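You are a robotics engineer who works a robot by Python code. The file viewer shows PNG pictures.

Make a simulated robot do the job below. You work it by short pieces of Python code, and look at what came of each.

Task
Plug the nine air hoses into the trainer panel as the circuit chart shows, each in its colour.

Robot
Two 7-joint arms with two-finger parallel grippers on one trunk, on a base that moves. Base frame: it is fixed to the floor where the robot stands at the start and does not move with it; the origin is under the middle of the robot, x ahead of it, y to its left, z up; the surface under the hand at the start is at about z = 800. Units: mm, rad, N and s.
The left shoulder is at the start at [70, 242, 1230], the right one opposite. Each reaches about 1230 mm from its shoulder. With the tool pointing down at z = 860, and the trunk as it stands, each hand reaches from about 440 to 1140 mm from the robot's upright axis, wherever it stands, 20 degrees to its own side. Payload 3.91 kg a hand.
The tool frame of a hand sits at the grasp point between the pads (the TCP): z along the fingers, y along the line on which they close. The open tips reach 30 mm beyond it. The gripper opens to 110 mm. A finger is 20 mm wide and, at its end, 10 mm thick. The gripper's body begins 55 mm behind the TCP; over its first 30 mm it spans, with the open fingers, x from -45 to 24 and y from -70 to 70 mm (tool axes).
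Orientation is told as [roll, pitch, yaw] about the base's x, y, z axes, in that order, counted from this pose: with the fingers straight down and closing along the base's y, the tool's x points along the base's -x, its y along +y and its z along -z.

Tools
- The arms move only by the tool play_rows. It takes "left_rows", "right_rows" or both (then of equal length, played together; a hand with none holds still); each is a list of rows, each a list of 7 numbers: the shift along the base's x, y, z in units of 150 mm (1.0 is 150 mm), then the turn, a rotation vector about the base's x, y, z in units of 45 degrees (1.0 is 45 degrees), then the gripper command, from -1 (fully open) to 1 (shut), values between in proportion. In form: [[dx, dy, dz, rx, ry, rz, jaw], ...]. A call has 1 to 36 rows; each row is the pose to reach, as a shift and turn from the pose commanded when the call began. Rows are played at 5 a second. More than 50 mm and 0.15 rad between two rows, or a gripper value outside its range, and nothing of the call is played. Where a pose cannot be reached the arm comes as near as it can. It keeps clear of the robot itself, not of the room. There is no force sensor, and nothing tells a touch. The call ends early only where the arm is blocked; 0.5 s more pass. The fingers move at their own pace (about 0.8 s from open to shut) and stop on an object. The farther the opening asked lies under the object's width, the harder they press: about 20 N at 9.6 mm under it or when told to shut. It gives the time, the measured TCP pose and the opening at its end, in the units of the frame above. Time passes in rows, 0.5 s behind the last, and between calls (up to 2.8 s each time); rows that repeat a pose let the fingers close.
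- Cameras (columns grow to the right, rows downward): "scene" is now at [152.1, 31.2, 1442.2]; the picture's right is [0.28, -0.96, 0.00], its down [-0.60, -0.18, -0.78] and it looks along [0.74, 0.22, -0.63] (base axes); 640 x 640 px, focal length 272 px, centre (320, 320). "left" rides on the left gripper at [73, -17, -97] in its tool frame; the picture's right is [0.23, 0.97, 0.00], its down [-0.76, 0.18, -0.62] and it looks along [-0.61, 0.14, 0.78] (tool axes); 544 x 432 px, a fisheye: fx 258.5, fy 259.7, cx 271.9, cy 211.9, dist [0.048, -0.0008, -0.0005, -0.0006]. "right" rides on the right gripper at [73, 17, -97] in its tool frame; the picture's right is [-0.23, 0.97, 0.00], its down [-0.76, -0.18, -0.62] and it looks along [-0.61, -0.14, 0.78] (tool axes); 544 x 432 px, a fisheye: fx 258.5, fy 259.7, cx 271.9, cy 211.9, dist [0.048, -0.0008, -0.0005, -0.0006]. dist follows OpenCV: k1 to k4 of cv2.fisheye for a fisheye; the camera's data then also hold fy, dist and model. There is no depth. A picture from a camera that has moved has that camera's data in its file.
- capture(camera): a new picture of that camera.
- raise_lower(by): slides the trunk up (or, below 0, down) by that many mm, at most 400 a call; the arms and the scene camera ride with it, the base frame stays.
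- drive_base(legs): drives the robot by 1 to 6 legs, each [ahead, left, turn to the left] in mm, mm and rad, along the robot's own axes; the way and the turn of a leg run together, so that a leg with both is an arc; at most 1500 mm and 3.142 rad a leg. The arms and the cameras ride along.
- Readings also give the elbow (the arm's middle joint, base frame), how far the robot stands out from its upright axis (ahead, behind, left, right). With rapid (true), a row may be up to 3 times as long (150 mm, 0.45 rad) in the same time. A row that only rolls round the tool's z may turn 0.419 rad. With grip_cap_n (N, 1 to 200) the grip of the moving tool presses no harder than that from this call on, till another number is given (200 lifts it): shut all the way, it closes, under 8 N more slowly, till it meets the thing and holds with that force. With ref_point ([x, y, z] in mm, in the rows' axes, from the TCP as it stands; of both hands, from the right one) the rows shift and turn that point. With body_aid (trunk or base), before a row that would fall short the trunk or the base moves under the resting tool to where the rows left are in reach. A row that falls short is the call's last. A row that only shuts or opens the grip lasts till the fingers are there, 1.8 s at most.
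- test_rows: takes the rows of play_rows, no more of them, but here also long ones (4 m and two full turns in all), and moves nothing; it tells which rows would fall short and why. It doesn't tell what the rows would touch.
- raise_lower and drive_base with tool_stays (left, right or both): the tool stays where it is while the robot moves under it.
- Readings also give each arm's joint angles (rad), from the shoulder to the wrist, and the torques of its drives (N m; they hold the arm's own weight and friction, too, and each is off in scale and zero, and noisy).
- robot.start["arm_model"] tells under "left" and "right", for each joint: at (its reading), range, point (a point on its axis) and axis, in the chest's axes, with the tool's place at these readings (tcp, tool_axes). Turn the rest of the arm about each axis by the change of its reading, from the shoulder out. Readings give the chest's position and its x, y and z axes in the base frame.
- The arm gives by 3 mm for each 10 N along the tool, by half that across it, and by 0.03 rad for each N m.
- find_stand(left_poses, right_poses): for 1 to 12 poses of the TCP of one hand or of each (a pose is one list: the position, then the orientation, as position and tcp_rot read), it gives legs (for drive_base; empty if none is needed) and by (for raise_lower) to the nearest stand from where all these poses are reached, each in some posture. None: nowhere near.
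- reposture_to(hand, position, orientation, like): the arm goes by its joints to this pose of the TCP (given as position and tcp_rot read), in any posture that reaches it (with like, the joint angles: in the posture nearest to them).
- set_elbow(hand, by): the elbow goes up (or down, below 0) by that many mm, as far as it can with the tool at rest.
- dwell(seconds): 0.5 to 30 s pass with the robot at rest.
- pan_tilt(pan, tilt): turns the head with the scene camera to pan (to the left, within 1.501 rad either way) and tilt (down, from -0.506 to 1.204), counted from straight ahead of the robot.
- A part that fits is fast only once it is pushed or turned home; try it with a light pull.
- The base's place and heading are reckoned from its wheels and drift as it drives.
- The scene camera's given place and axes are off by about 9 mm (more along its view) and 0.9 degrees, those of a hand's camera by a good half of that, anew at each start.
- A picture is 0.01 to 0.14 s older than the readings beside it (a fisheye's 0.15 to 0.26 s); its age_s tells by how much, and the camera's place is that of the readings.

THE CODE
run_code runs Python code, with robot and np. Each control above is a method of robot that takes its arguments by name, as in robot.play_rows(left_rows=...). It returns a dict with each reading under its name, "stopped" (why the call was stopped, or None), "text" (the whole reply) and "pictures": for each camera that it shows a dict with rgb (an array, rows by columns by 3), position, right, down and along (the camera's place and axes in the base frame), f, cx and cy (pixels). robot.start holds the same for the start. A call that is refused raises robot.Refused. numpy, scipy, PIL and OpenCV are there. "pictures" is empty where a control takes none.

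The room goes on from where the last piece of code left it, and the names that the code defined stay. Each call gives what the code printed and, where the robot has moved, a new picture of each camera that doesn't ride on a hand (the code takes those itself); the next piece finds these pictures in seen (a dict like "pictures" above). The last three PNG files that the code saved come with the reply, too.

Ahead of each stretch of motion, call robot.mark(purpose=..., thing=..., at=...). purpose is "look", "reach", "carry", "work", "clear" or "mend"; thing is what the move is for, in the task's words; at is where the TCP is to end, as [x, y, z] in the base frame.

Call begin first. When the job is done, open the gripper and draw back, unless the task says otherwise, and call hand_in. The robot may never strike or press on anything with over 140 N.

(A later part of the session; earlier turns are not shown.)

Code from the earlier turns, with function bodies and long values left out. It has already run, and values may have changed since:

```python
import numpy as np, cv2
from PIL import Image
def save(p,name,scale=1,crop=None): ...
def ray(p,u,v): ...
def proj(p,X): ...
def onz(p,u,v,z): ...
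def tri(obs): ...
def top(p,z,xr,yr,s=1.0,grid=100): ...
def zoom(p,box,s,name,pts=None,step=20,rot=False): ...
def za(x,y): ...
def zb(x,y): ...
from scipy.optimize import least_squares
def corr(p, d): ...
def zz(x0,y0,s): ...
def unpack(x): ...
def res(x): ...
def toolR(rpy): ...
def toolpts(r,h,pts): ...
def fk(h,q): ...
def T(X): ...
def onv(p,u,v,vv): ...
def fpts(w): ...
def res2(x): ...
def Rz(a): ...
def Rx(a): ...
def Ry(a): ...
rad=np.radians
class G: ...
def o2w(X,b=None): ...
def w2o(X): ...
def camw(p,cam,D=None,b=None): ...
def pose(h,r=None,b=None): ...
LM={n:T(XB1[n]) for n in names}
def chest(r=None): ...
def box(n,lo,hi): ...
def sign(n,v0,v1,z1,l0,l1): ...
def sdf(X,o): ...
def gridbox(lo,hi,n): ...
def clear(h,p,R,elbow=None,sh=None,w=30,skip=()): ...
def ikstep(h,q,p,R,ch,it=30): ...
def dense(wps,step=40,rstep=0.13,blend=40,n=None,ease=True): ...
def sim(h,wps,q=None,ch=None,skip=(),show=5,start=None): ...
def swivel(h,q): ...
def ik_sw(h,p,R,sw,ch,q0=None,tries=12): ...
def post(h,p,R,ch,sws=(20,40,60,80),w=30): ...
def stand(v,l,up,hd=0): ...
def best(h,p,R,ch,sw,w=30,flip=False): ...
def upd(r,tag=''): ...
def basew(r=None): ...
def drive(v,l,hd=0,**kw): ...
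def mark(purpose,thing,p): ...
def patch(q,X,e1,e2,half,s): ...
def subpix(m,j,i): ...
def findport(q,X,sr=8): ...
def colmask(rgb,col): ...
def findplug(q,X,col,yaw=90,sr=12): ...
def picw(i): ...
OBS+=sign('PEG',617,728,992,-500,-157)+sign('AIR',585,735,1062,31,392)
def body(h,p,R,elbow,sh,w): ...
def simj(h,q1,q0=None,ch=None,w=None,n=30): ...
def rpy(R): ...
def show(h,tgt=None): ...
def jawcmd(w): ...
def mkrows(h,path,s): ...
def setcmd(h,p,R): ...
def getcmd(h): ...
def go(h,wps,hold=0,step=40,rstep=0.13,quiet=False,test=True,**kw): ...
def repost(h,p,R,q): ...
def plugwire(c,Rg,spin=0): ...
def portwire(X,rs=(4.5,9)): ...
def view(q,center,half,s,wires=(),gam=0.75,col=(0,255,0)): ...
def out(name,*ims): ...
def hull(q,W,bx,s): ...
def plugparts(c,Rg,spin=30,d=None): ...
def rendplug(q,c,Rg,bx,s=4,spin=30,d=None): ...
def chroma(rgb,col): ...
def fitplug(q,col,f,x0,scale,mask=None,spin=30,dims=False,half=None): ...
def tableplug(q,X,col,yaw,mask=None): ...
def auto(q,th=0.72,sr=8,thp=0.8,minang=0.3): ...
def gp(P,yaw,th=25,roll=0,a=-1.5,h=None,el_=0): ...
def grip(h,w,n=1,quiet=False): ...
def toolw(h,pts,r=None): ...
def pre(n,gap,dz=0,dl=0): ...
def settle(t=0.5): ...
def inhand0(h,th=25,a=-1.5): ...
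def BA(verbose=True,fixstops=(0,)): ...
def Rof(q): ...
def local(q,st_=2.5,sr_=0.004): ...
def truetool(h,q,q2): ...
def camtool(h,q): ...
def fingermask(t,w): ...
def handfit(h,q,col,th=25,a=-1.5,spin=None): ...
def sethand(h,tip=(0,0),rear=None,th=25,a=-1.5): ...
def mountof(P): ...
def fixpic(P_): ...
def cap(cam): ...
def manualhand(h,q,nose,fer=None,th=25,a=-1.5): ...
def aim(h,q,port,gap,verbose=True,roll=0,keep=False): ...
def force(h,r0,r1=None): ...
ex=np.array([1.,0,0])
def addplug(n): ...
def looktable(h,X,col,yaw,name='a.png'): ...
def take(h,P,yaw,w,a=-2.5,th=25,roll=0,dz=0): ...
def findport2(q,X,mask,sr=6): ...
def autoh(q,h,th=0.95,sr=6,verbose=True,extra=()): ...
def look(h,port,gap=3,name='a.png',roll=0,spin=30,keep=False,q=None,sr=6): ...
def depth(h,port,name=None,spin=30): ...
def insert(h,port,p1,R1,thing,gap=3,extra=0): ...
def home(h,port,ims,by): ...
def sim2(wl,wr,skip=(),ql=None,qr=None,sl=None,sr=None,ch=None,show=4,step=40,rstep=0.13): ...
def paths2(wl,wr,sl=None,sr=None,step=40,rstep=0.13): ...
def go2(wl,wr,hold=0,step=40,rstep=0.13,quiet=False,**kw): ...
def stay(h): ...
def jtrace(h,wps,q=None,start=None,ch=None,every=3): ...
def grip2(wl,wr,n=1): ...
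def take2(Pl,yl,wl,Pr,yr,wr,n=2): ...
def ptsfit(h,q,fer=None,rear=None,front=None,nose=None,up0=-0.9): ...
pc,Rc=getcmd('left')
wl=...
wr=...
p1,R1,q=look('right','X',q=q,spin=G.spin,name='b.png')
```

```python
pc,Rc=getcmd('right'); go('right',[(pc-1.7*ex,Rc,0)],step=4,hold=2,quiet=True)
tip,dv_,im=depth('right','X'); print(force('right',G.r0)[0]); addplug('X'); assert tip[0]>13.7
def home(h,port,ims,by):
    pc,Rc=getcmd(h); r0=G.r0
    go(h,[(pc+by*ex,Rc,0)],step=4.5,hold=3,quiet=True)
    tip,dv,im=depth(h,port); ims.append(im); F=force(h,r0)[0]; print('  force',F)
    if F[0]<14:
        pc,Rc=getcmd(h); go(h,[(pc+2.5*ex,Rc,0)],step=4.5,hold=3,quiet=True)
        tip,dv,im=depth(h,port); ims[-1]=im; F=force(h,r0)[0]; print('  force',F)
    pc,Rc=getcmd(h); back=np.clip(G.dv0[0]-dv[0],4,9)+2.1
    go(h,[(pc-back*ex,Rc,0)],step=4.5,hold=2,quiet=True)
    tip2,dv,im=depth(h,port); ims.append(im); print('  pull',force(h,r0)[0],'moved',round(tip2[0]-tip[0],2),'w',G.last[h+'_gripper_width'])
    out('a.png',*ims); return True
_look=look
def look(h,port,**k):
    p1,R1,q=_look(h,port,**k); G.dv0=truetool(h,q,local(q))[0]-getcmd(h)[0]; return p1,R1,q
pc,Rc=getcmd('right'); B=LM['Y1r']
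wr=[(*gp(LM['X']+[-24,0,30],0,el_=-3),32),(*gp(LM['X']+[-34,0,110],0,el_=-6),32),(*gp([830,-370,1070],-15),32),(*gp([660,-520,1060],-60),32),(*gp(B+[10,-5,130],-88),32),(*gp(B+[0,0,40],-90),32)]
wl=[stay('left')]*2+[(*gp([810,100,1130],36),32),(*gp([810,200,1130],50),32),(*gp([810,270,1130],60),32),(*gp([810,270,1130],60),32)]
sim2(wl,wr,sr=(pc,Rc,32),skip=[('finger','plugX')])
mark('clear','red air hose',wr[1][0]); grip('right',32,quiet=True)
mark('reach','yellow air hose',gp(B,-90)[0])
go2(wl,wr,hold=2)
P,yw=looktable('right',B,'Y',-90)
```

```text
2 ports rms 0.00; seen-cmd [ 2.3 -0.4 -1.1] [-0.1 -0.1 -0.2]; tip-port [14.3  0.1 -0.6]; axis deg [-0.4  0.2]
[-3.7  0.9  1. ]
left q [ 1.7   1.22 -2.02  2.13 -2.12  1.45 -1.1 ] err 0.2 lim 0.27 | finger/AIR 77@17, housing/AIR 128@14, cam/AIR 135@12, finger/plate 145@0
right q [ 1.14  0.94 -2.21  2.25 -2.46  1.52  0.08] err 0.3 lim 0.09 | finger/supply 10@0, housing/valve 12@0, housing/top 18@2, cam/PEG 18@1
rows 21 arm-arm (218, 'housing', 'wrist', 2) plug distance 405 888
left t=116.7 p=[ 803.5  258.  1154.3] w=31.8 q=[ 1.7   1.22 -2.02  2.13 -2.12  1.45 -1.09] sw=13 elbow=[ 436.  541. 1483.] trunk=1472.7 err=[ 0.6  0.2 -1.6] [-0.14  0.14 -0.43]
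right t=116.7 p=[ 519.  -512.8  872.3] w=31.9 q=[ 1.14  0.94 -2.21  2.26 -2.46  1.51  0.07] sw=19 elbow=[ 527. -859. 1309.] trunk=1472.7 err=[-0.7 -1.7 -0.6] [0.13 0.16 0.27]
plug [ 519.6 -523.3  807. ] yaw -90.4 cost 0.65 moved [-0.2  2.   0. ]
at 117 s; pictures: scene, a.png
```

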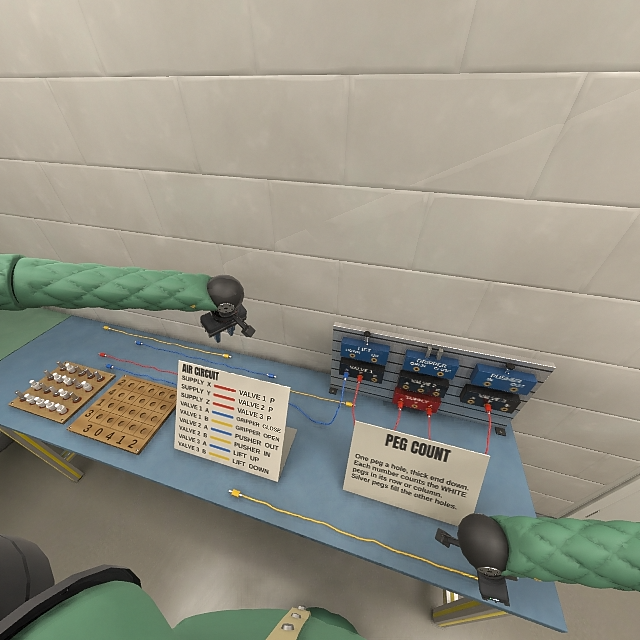

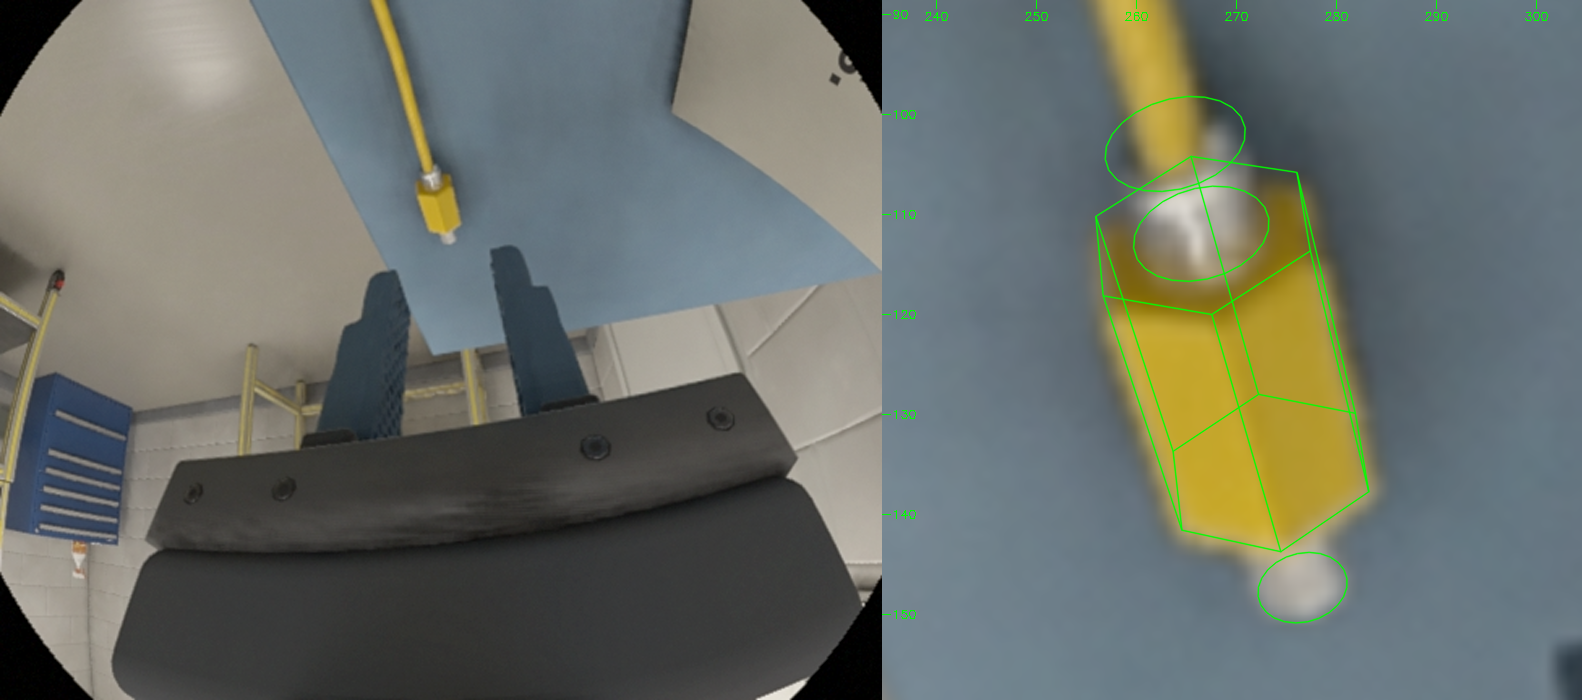

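```python
G.still-={'Y1l','Y1r'}
take('right',[519.6,-524.3,807],-90,30)
w=[(*gp([530,-505,880],-90),0),(*gp([630,-340,1040],-70),0),(*gp([720,-130,1140],-40),0),(*gp([820,-100,1120],0),0),(*gp(pre('1B',32,50),0),0),(*gp(pre('1B',22),0),0),(*gp(pre('1B',8),0),0,0.5)]
sim2([stay('left')]*len(w),w,step=34)
mark('carry','yellow air hose',gp(pre('1B',-13),0)[0])
go('right',w,hold=3,step=34)
sethand('right',(-0.4,-0.7),a=-3)
p1,R1,q=look('right','1B')
s=cap('scene'); zoom(s,(200,300,530,540),4.5,'b.png');
```

```text
right t=117.8 p=[ 519.4 -510.6  833.5] w=29.7 q=[ 1.1   0.9  -2.22  2.18 -2.49  1.47  0.09] sw=20 elbow=[ 533. -846. 1289.] trunk=1472.5 err=[-0.2 -1.5  0.6] [-0.15  0.16 -0.07]
right t=118.6 p=[ 519.8 -511.   833.8] w=14.8 q=[ 1.1   0.9  -2.22  2.18 -2.48  1.47  0.09] sw=20 elbow=[ 533. -846. 1289.] trunk=1472.5 err=[ 0.2 -1.9  0.9] [-0.15  0.16 -0.07]
left q [ 1.69  1.22 -2.02  2.11 -2.12  1.45 -1.1 ] err 0.0 lim 0.4 | finger/AIR 77@0, housing/AIR 128@0, cam/AIR 137@0, flange/AIR 164@0
right q [ 1.43  0.41 -2.05  1.79 -2.34  1.1  -1.42] err 0.3 lim 0.17 | finger/table 13@0, finger/valve 22@30, finger/plug1P 22@29, housing/top 26@30
rows 31 arm-arm (156, 'wrist', 'wrist', 18) plug distance 368 894
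right t=125.5 p=[ 879.2 -193.3  968. ] w=14.8 q=[ 1.44  0.42 -2.06  1.82 -2.35  1.1  -1.4 ] sw=16 elbow=[ 724. -629. 1389.] trunk=1472.0 err=[ 0.2 -1.2 -0.4] [ 0.05 -0.04  0.21]
right 53 2A:0.99/1.0[2.4 1.4] 2B:0.99/1.0[3.4 1.7] 2P:0.99/1.0[2.8 1.6] 3A:0.98/1.0[4.8 1.8] GC:0.99/0.9[3.3 0.9] PI:0.98/1.0[5.2 0.9] Y:0.98/1.0[2.8 2.2]
7 ports rms 0.03; seen-cmd [-0.5 -2.4 -0.6] [ 0. -0.  0.]; tip-port [-7.  -2.7 -1.2]; axis deg [0. 0.]
at 126 s; pictures: scene, a.png, b.png
```

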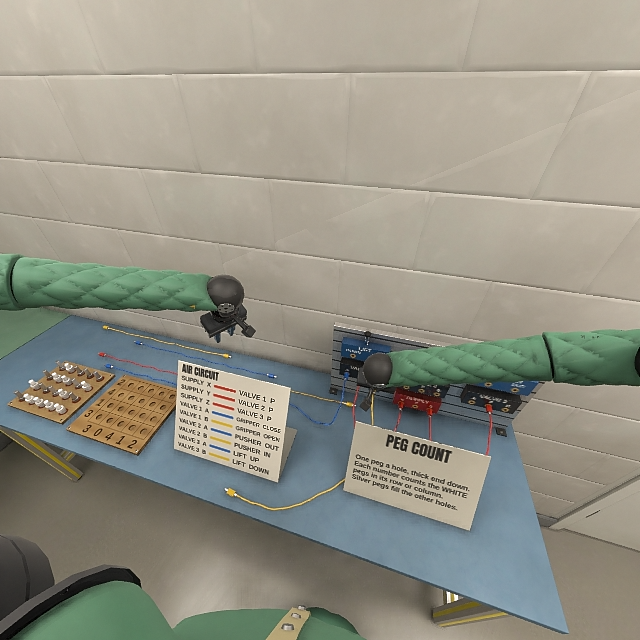

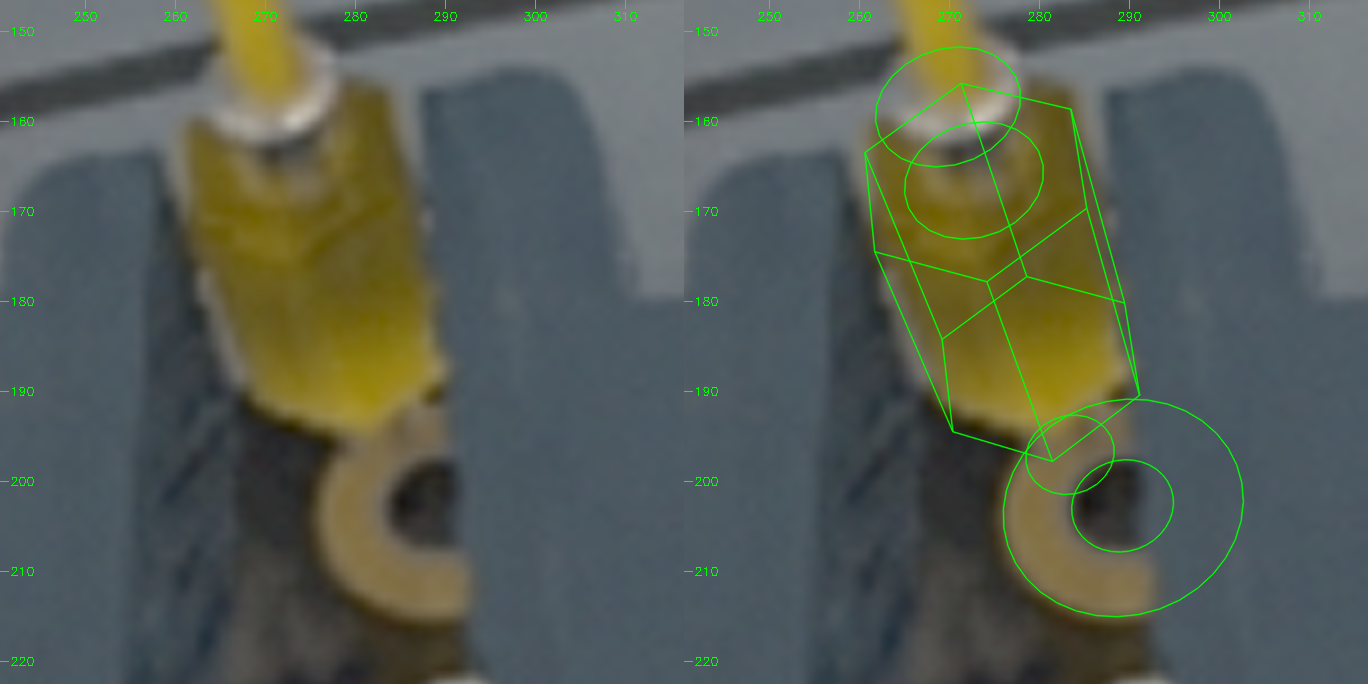

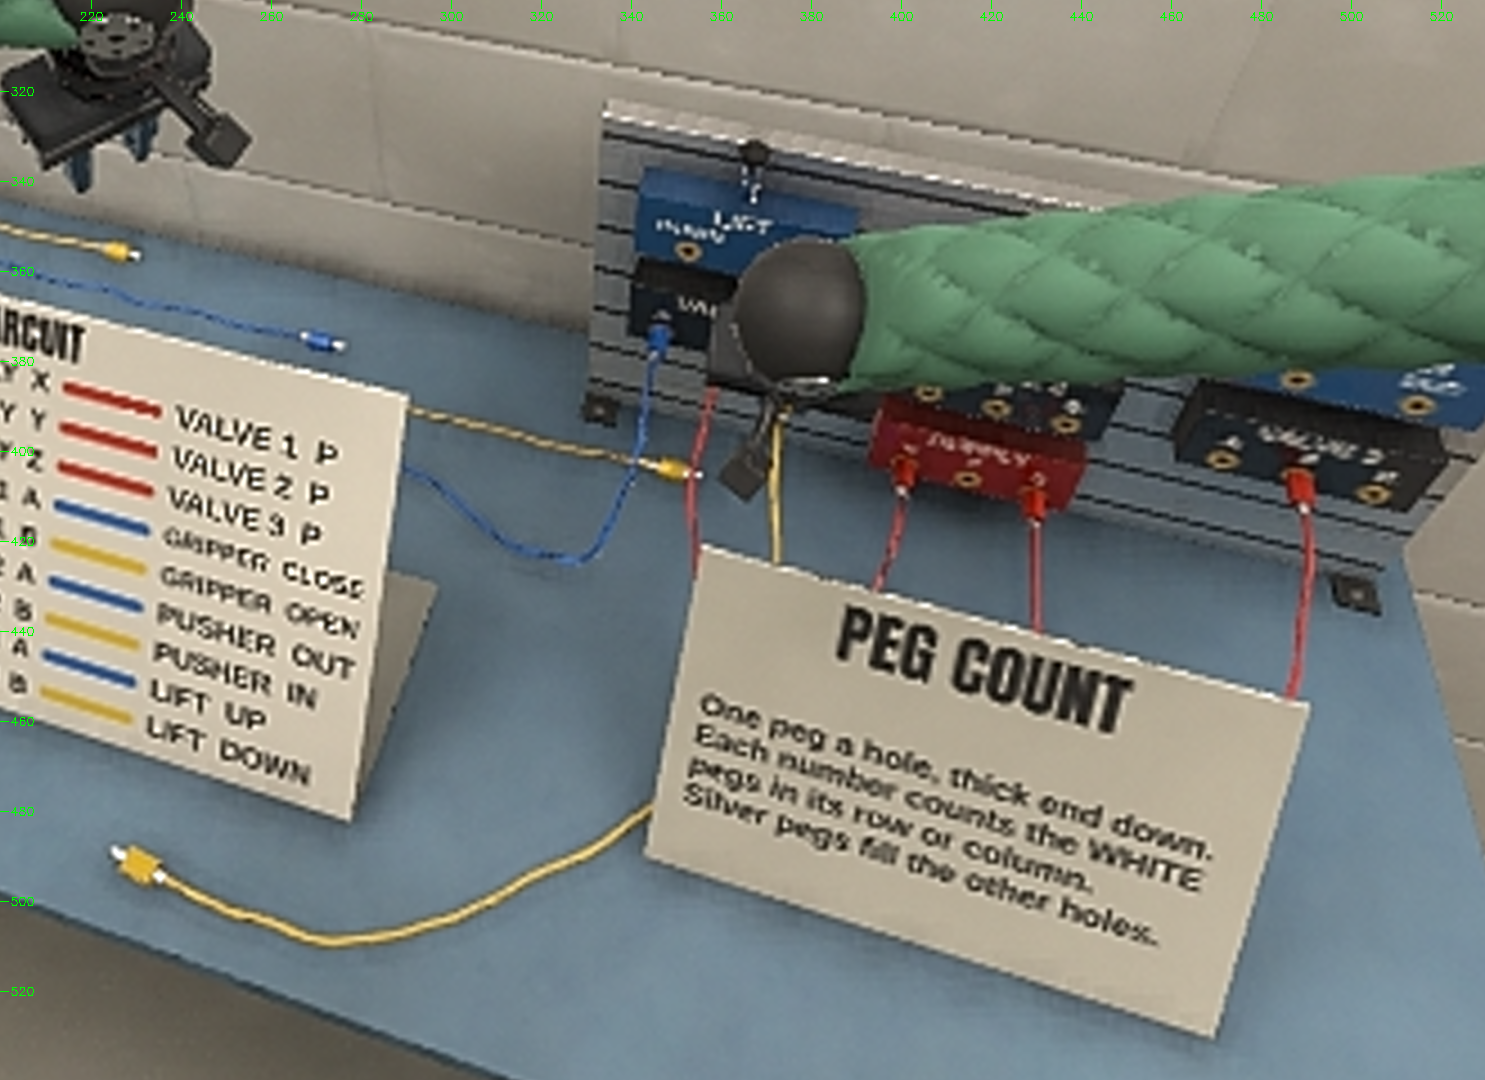

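```python
ptsfit('right',q,(270.2,162.5),(273.2,175.5),(281,195.3))
p1,R1,q=look('right','1B',q=q,spin=G.spin,name='b.png')
insert('right','1B',p1,R1,'yellow air hose')
```

```text
fwd,side,up,yaw,pitch,spin [ 1.2 -0.3 -1.1  0.1 -0.8  0.5] cost 1.2
right 53 2A:0.99/1.0[2.4 1.4] 2B:0.99/1.0[3.4 1.7] 2P:0.99/1.0[2.8 1.6] 3A:0.98/1.0[4.8 1.8] GC:0.99/0.9[3.3 0.9] PI:0.98/1.0[5.2 0.9] Y:0.98/1.0[2.8 2.2]
7 ports rms 0.03; seen-cmd [-0.5 -2.4 -0.6] [ 0. -0.  0.]; tip-port [-8.8 -2.6 -2. ]; axis deg [ 0.1 -0.7]
6 ports rms 0.04; seen-cmd [-6.3 -0.6 -0.7] [ 0.1  0.9 -0.1]; tip-port [ 2.8  1.6 -0.8]; axis deg [-0.4 -0.9]
  force [15.2  2.4  0.8]
NOT ENTERED?
at 127 s; pictures: scene, b.png, a.png
```

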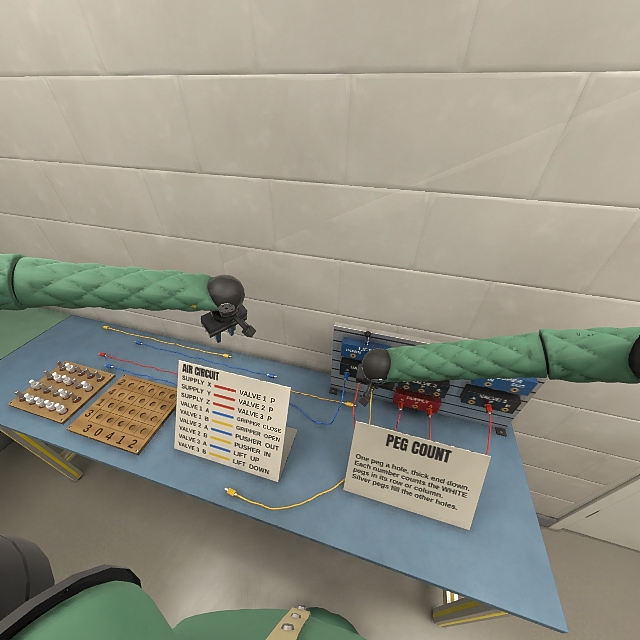

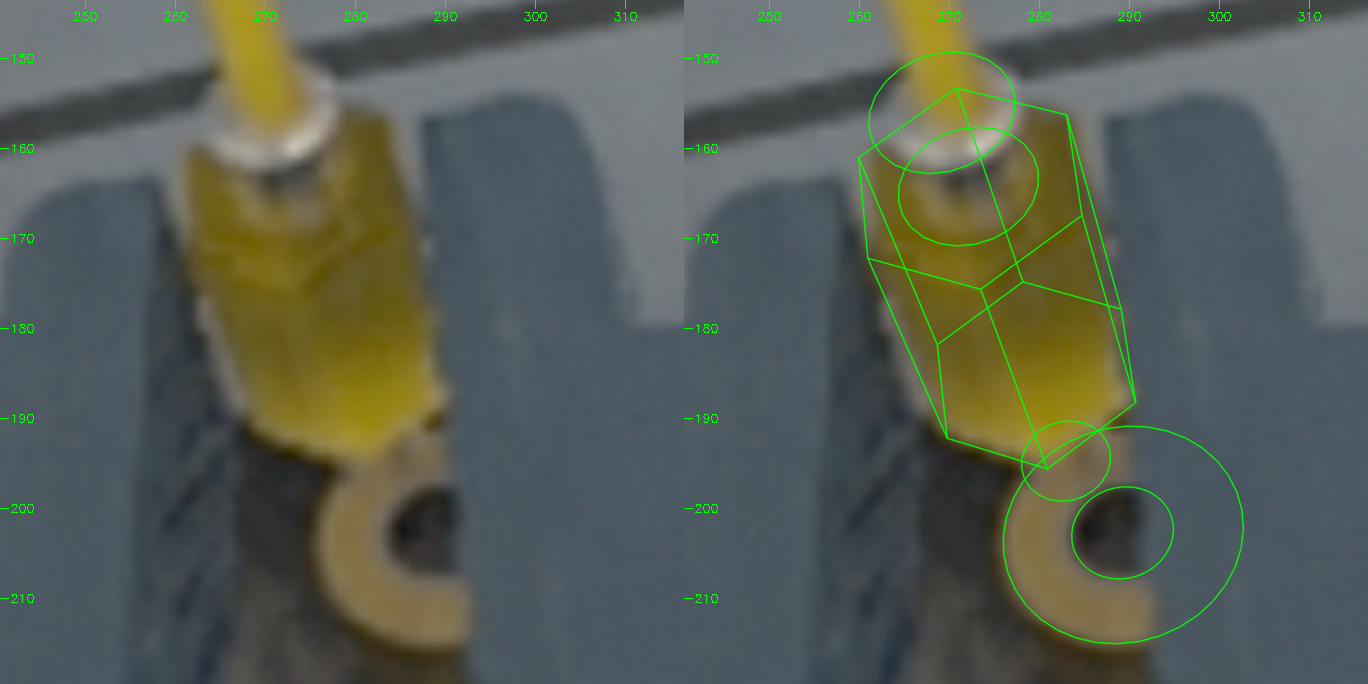

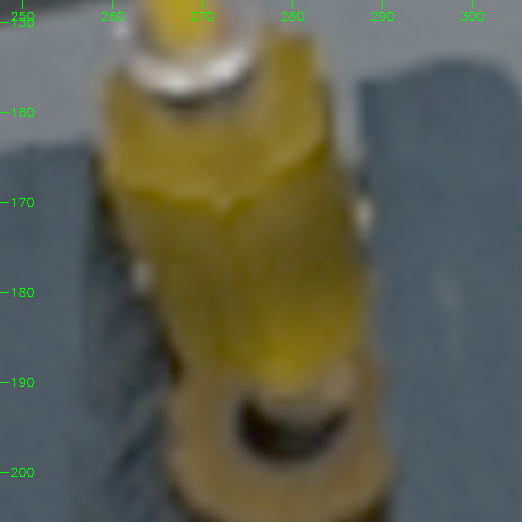

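```python
pc,Rc=getcmd('right'); G.free.add('1B')
mark('mend','yellow air hose',pc-9*ex)
go('right',[(pc+[-9,-1.0,1.5],Rc,0)],step=4.5,hold=3)
p1,R1,q=look('right','1B',spin=G.spin,name='b.png')
out('a.png',view(picw(53),(275,176),30,12,gam=0.55),view(q,(275,176),30,12,gam=0.55))
```

```text
right t=128.7 p=[ 887.8 -190.4  970.7] w=14.8 q=[ 1.44  0.42 -2.05  1.81 -2.36  1.11 -1.4 ] sw=16 elbow=[ 726. -627. 1390.] trunk=1472.6 err=[ 0.4 -0.3 -0.6] [ 0.06  0.02 -0.01]
right 56 2A:0.99/1.0[1.4 0.9] 2B:0.99/1.0[2.4 1.1] 2P:0.99/1.0[1.9 1. ] 3A:0.97/1.0[3.3 1.2] GC:0.99/1.0[2.3 0.2] PI:0.98/1.0[3.7 0.4] Y:0.98/1.0[1.8 1.8]
7 ports rms 0.02; seen-cmd [-0.6 -0.7 -0.4] [ 0.1  0.  -0.1]; tip-port [-0.2  0.6  1.6]; axis deg [-0.4 -0.1]
at 129 s; pictures: scene, b.png, a.png
```

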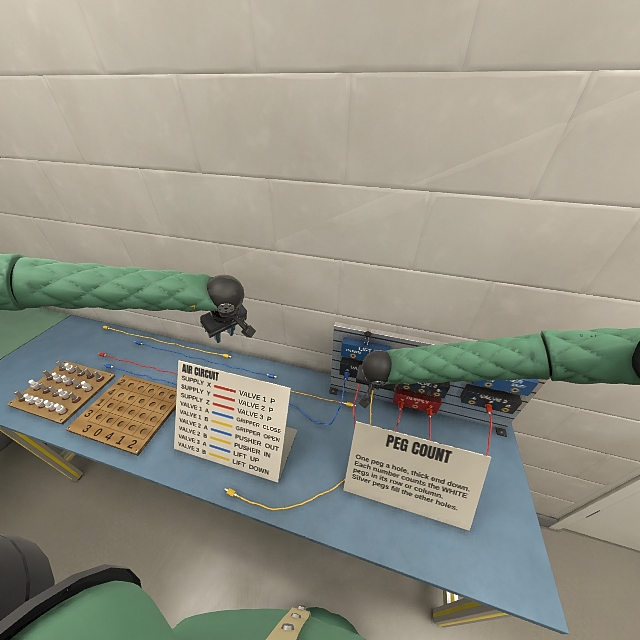

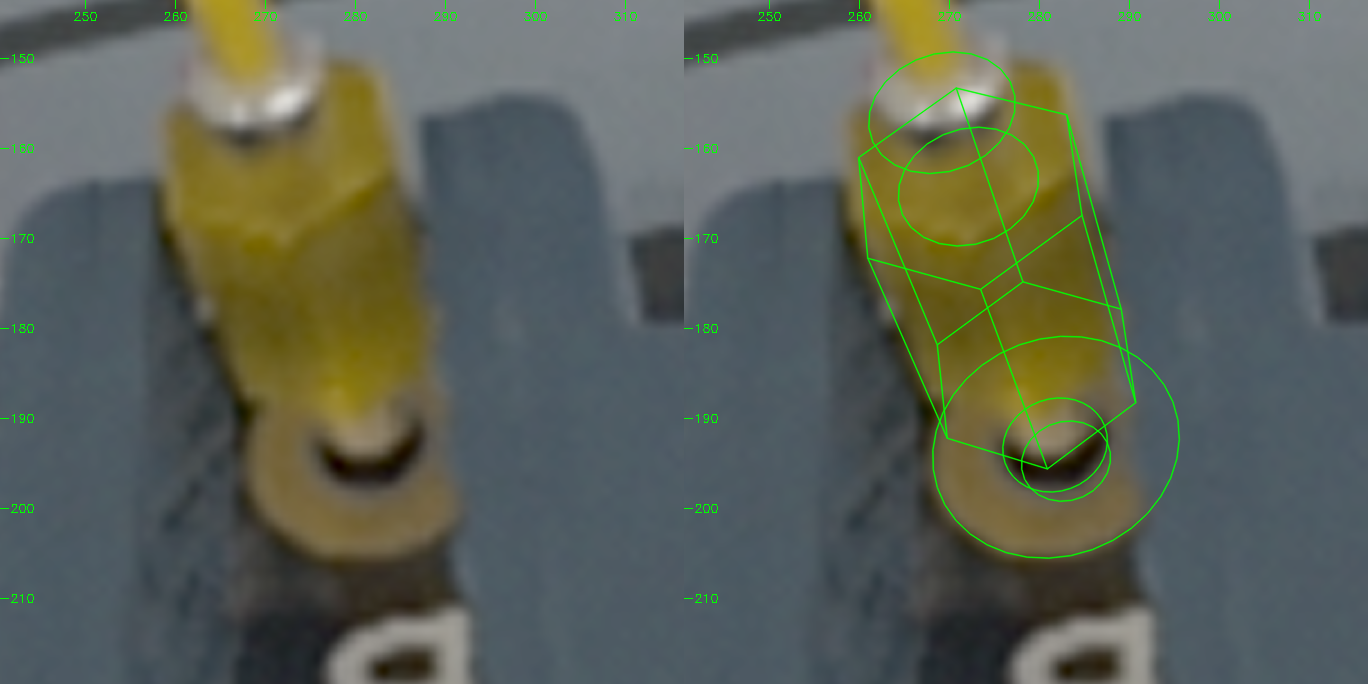

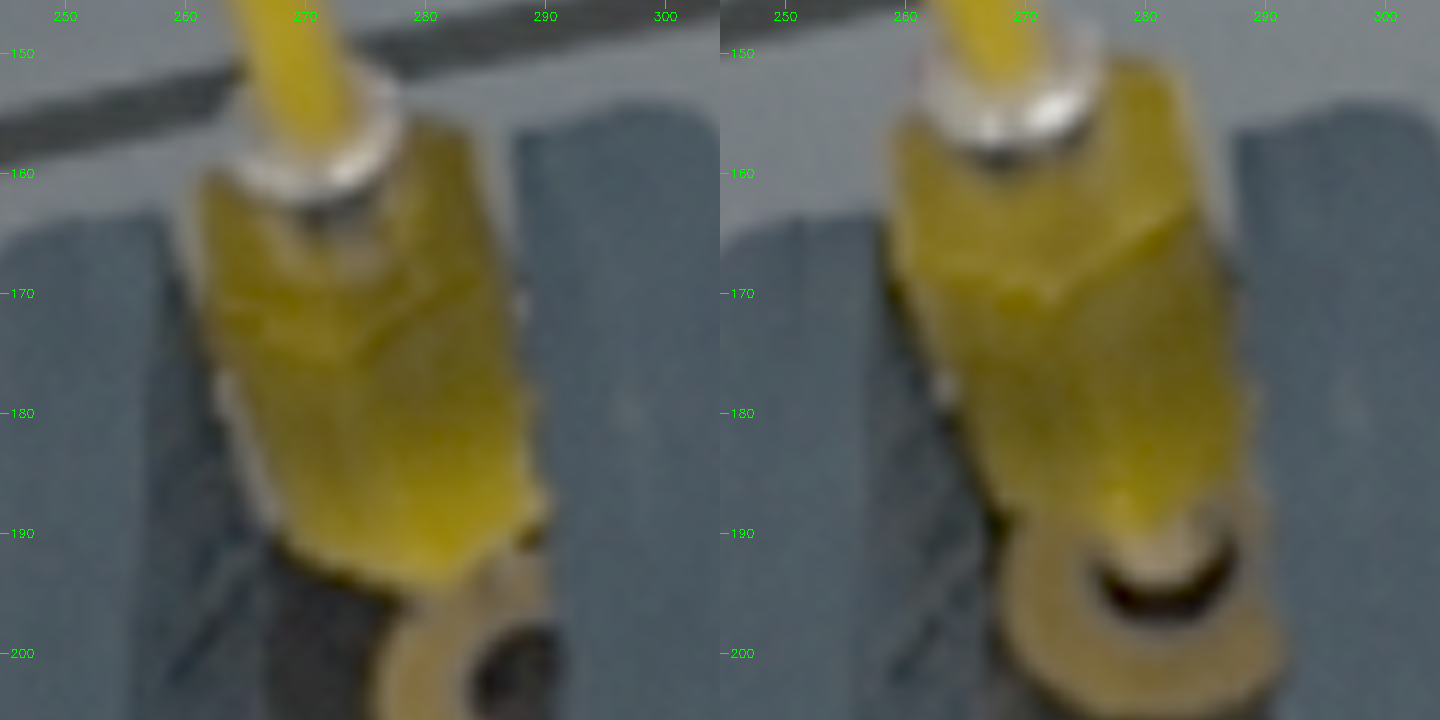

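```python
sethand('right',(-0.3,-3.0),(-0.4,-1.2),a=1.6)
p1,R1,q=look('right','1B',q=q,spin=G.spin,name='b.png')
insert('right','1B',p1,R1,'yellow air hose')
```

```text
right 56 2A:0.99/1.0[1.4 0.9] 2B:0.99/1.0[2.4 1.1] 2P:0.99/1.0[1.9 1. ] 3A:0.97/1.0[3.3 1.2] GC:0.99/1.0[2.3 0.2] PI:0.98/1.0[3.7 0.4] Y:0.98/1.0[1.8 1.8]
7 ports rms 0.02; seen-cmd [-0.6 -0.7 -0.4] [ 0.1  0.  -0.1]; tip-port [-2.9  0.7  0. ]; axis deg [-0.3 -1.7]
6 ports rms 0.03; seen-cmd [-2.7 -0.5 -0.3] [ 0.1  0.4 -0.3]; tip-port [ 6.7  0.  -0.1]; axis deg [-0.4 -0.4]
  force [ 4.7  0.5 -0.1]
6 ports rms 0.04; seen-cmd [-8.6 -0.5 -0. ] [-0.2  1.2  0. ]; tip-port [11.9  0.1 -0.4]; axis deg [-0.2 -1.2]
  force [23.5  2.8  0.9]
6 ports rms 0.04; seen-cmd [ 0.8 -0.4 -0.6] [-0.2 -0.  -0.1]; tip-port [11.8  0.1 -0.2]; axis deg [-0.3  0.1]
  pull [-1.1  0.7 -0.6] moved -0.07 w 14.8
at 133 s; pictures: scene, b.png, a.png
```

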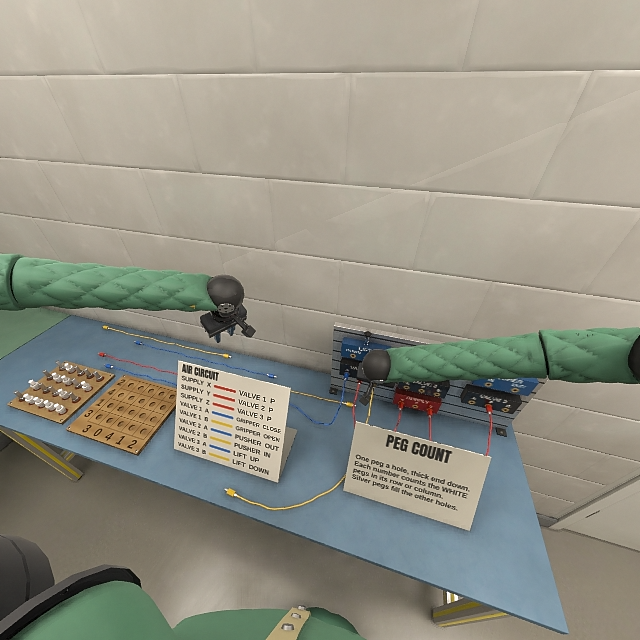

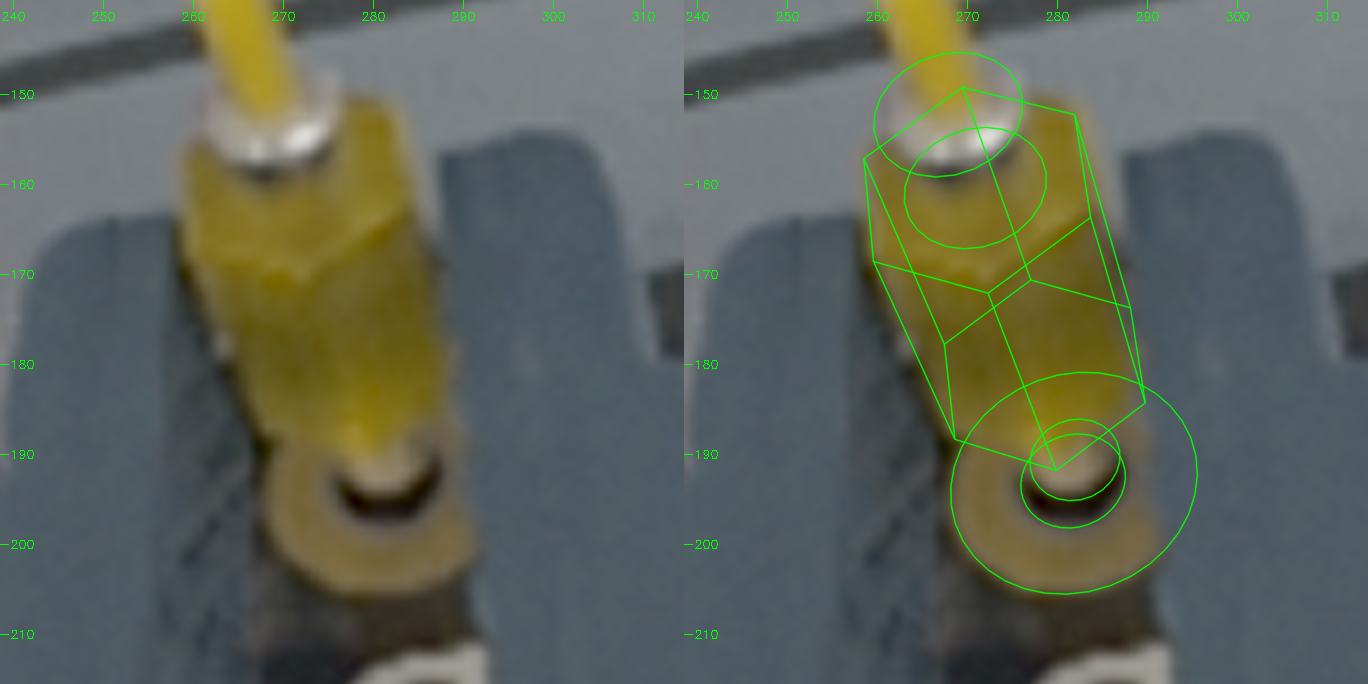

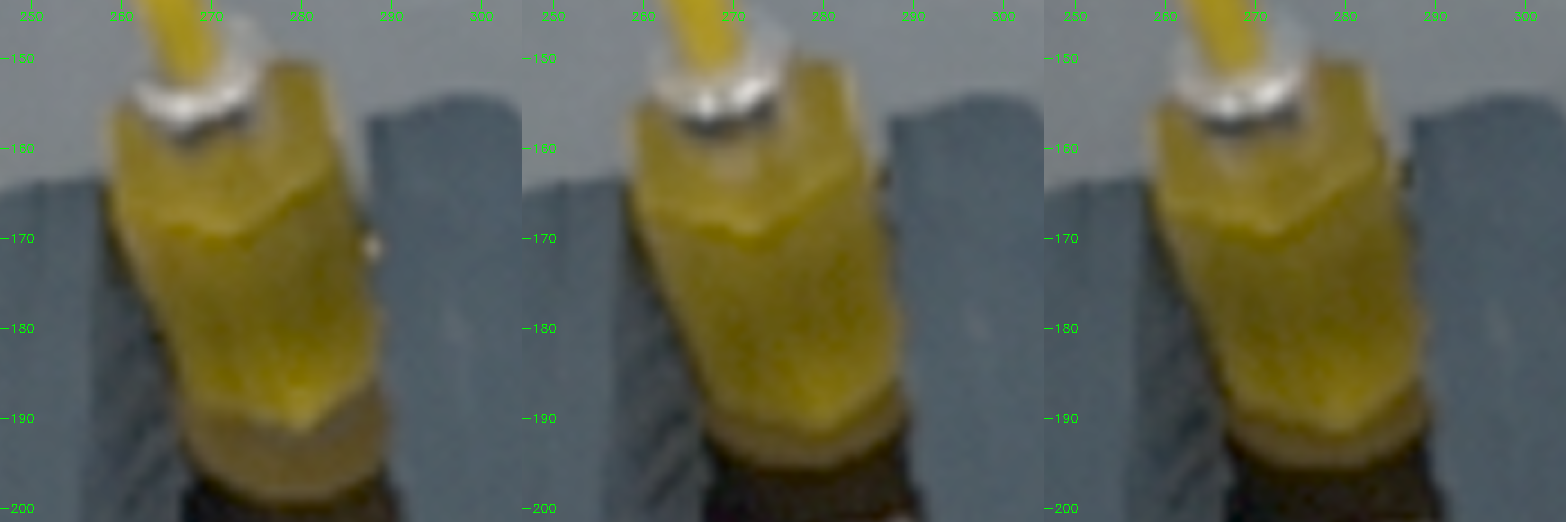

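```python
pc,Rc=getcmd('right')
mark('mend','yellow air hose',pc)
grip('right',22,quiet=True)
go('right',[(pc+[-3.5,0,-1.0],Rc,22)],step=4,hold=1,quiet=True)
grip('right',0,n=2)
sethand('right',(-0.3,-2.0),(-0.4,-0.2),a=-2.5)
tip,dv_,im=depth('right','1B'); G.r0=G.last; G.dv0=dv_
home('right','1B',[im],8.0)
```

```text
right t=135.2 p=[ 896.8 -189.6  967.6] w=14.9 q=[ 1.43  0.41 -2.05  1.79 -2.38  1.11 -1.4 ] sw=16 elbow=[ 724. -625. 1387.] trunk=1472.6 err=[ 0.3  1.2 -1.7] [-0.13  0.37 -0.18]
6 ports rms 0.04; seen-cmd [-0.2 -0.3 -1.3] [ 0.   0.2 -0.1]; tip-port [11.3  0.3 -0.8]; axis deg [-0.3 -0.2]
6 ports rms 0.05; seen-cmd [-6.2 -0.4 -0.5] [-0.2  1.1 -0.2]; tip-port [12.8  0.1 -0.7]; axis deg [-0.3 -1. ]
  force [15.1  3.4 -1.1]
6 ports rms 0.04; seen-cmd [ 1.5 -0.4 -0.9] [-0.1 -0.  -0.2]; tip-port [12.8  0.  -0.3]; axis deg [-0.4  0.1]
  pull [-4.5  1.6 -1.3] moved 0.02 w 14.6
at 138 s; pictures: scene, a.png
```

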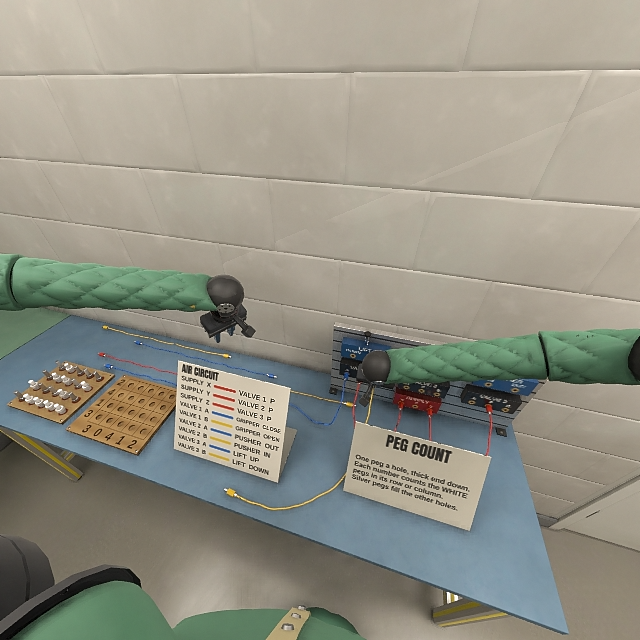

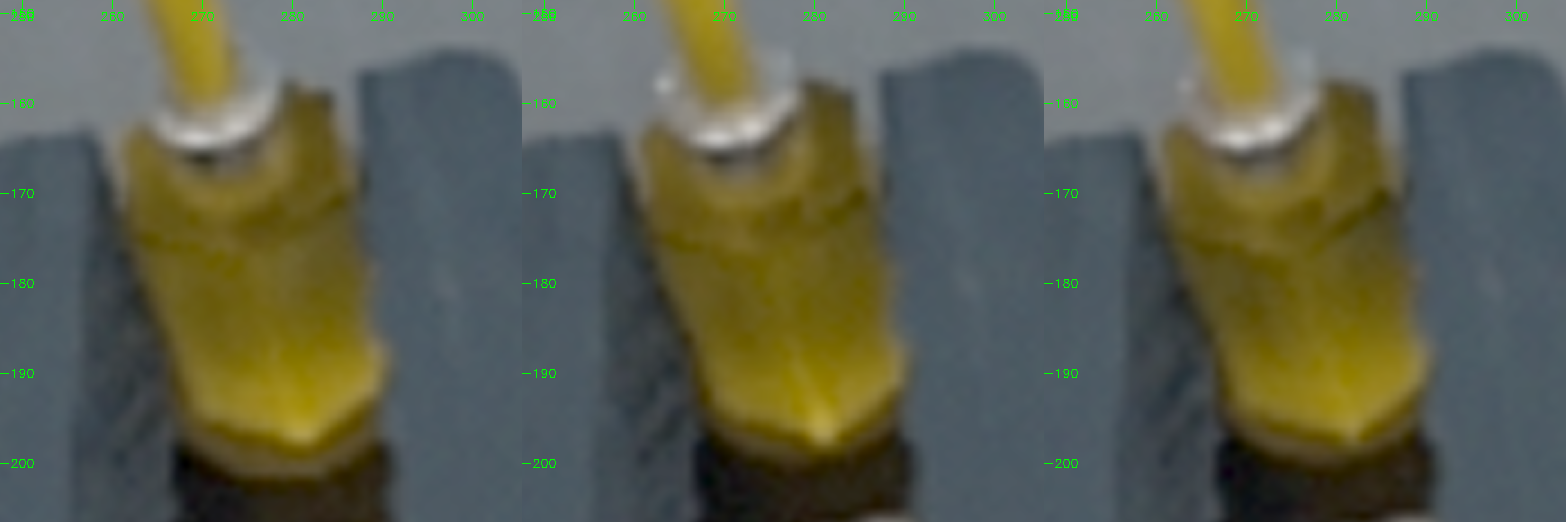

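```python
addplug('1B')
ids=[i for i,P_ in enumerate(G.pics) if P_['cam']=='left']; print(ids)
pl=cap('left'); s=cap('scene')
i40=[i for i in ids if abs(G.pics[i]['rd']['t']-86.6)<0.2][0]
out('a.png',cv2.resize(pl['rgb'],(816,648)),cv2.resize(picw(i40)['rgb'],(816,648)))
ims=[top(q_,0,(-700,900),(-300,2600),0.3,200) for q_ in (s,pl,picw(i40),picw(1))]
Image.fromarray(np.vstack([np.hstack(ims[:2]),np.hstack(ims[2:])])).save('b.png')
```

```text
[1, 4, 32, 33, 34, 35, 36, 37, 38, 39, 40, 42, 44, 45, 46]
at 138 s; pictures: a.png, b.png
```

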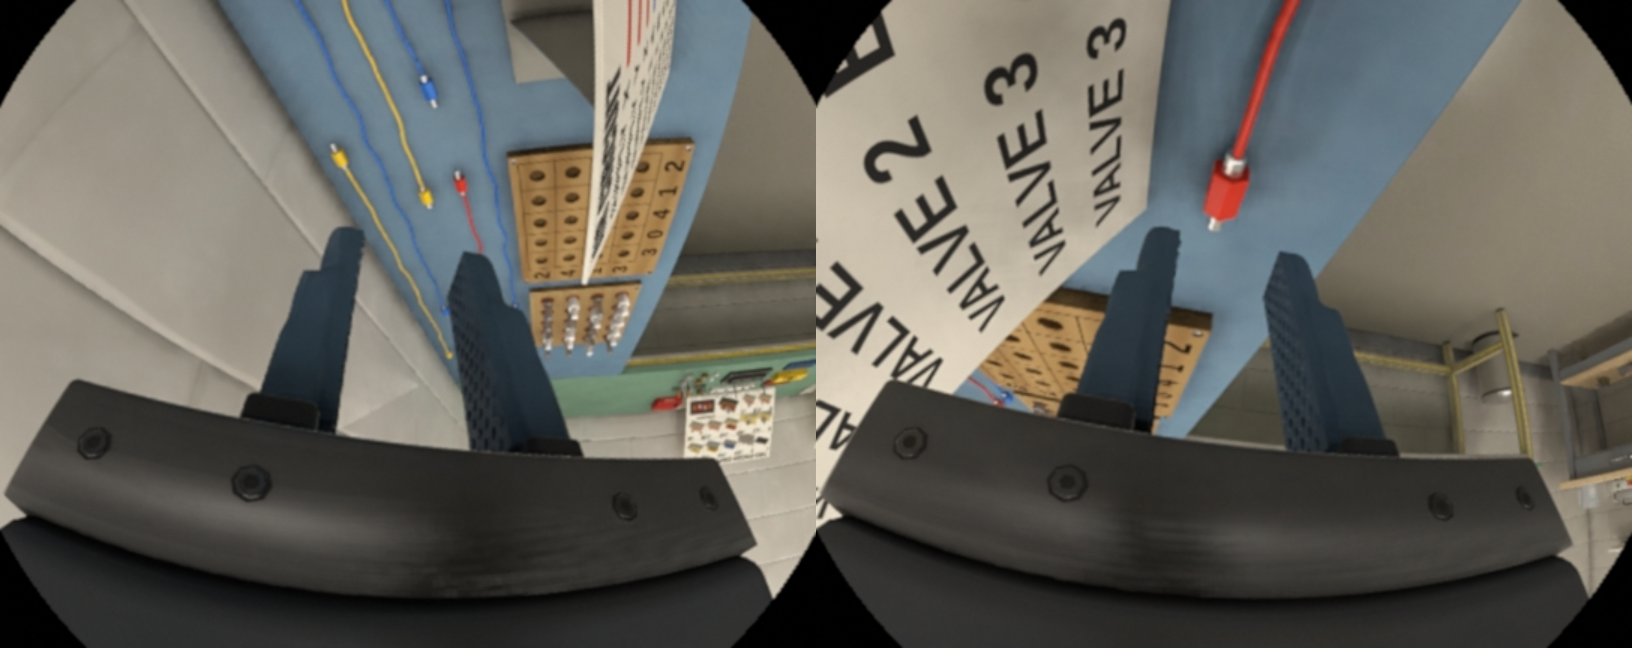

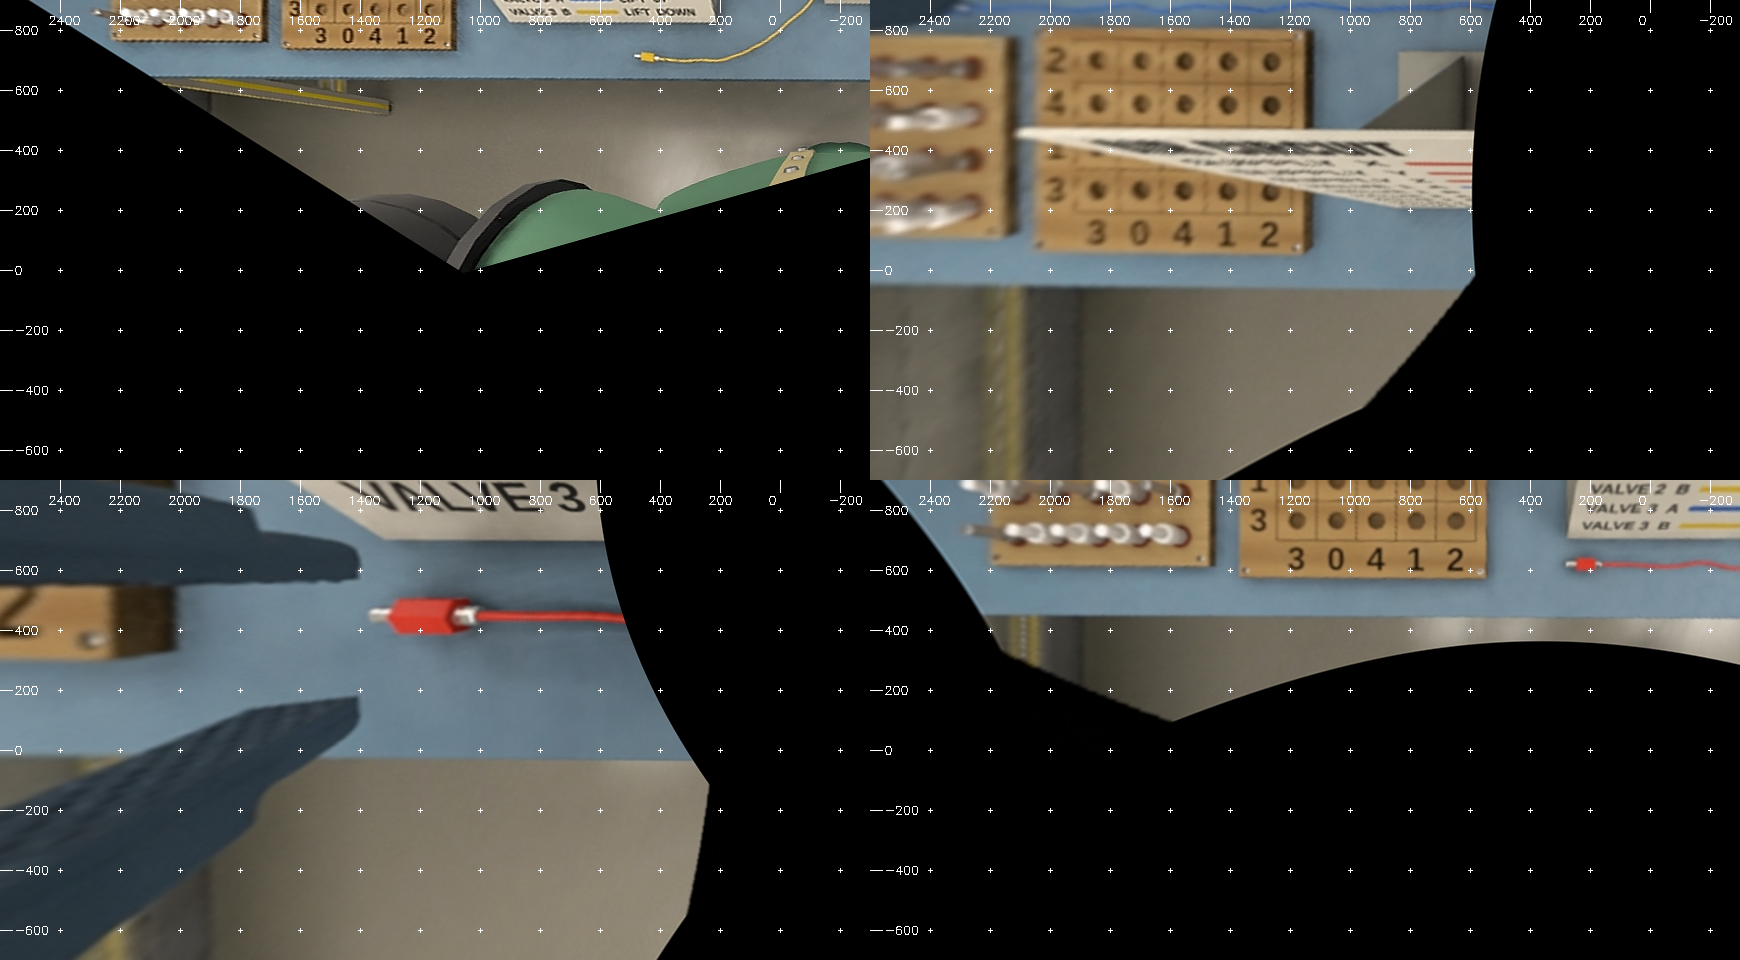

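```python
OBS.append(box('green',[-1500,1365,760],[1020,1950,800])); OBS.append(box('wallL',[-1500,1880,0],[1020,2100,3000]))
def shifted(dl,dv=0):
    c,C=chest(); return (c+[dv,dl,0],C)
def mv(s,dl,dv=0): return (s[0]+[dv,dl,0],)+tuple(s[1:])
pc,Rc=getcmd('right'); A=LM['R2l']; B=LM['R2r']
for bl in (600,700,800):
    dl=bl-basew()[1]
    wr=[(pc-45*Rc[:,2],Rc,32),(*gp([830,-230,1120],-45),32)]; wl=[stay('left')]*2
    ql,qr,sl,sr=sim2(wl,wr,sr=(pc,Rc,32),show=0)
    wl=[(*gp(A+[0,-10,170],90),30),(*gp(A+[0,0,40],90),30),(*gp(A,90),30)]; wr=[(*gp(B+[0,10,170],-90),30),(*gp(B+[0,0,40],-90),30),(*gp(B,-90),30)]
    print(bl); ql,qr,_,_=sim2(wl,wr,ql=ql,qr=qr,sl=mv(sl,dl),sr=mv(sr,dl),ch=shifted(dl),skip=[('finger','table')]); print(swivel('left',ql),swivel('right',qr))
```

```text
left q [ 1.69  1.22 -2.02  2.12 -2.12  1.45 -1.09] err 0.0 lim 0.39 | 
right q [ 1.53  0.46 -1.84  2.01 -2.03  1.65 -0.76] err 0.1 lim 0.36 | 
rows 9 arm-arm (223, 'cam', 'cam', 8) plug distance 486 500
600
left q [ 1.25  0.74 -2.04  1.61 -2.13  1.3  -0.42] err 0.2 lim 0.4 | housing/pegs 9@11, finger/pegs 39@9, flange/pegs 54@11, housing/table 70@11
right q [ 1.15  0.35 -1.9   1.49 -2.09  1.52 -0.24] err 0.1 lim 0.31 | forearm/AIR 22@11, finger/board 38@11, housing/board 57@11, housing/table 70@11
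rows 12 arm-arm (103, 'wrist', 'wrist', 6) plug distance 413 492
21.07447873630525 5.096012450959712
left q [ 1.69  1.22 -2.02  2.12 -2.12  1.45 -1.09] err 0.0 lim 0.39 | 
right q [ 1.53  0.46 -1.84  2.01 -2.03  1.65 -0.76] err 0.1 lim 0.36 | 
rows 9 arm-arm (223, 'cam', 'cam', 8) plug distance 486 500
700
left q [ 1.23  0.6  -2.02  1.6  -2.1   1.37 -0.33] err 0.2 lim 0.39 | housing/pegs 9@12, finger/pegs 39@10, flange/pegs 54@12, housing/table 70@12
right q [ 1.16  0.51 -1.92  1.56 -2.12  1.47 -0.29] err 0.1 lim 0.34 | forearm/AIR 28@12, finger/board 38@12, housing/board 57@12, housing/table 70@12
rows 13 arm-arm (104, 'wrist', 'wrist', 7) plug distance 414 493
16.854046456289097 8.988106302385368
left q [ 1.69  1.22 -2.02  2.12 -2.12  1.45 -1.09] err 0.0 lim 0.39 | 
right q [ 1.53  0.46 -1.84  2.01 -2.03  1.65 -0.76] err 0.1 lim 0.36 | 
rows 9 arm-arm (223, 'cam', 'cam', 8) plug distance 486 500
800
left q [ 1.21  0.46 -1.99  1.55 -2.07  1.43 -0.25] err 0.2 lim 0.39 | housing/pegs 9@14, finger/pegs 39@12, flange/pegs 54@14, housing/table 70@14
right q [ 1.18  0.65 -1.94  1.6  -2.15  1.4  -0.37] err 0.1 lim 0.36 | finger/board 38@14, forearm/AIR 41@14, housing/board 57@14, housing/table 70@14
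rows 15 arm-arm (103, 'wrist', 'wrist', 9) plug distance 414 494
12.802111154076382 13.299466203186512
at 138 s; pictures: none, as the robot has not moved
```

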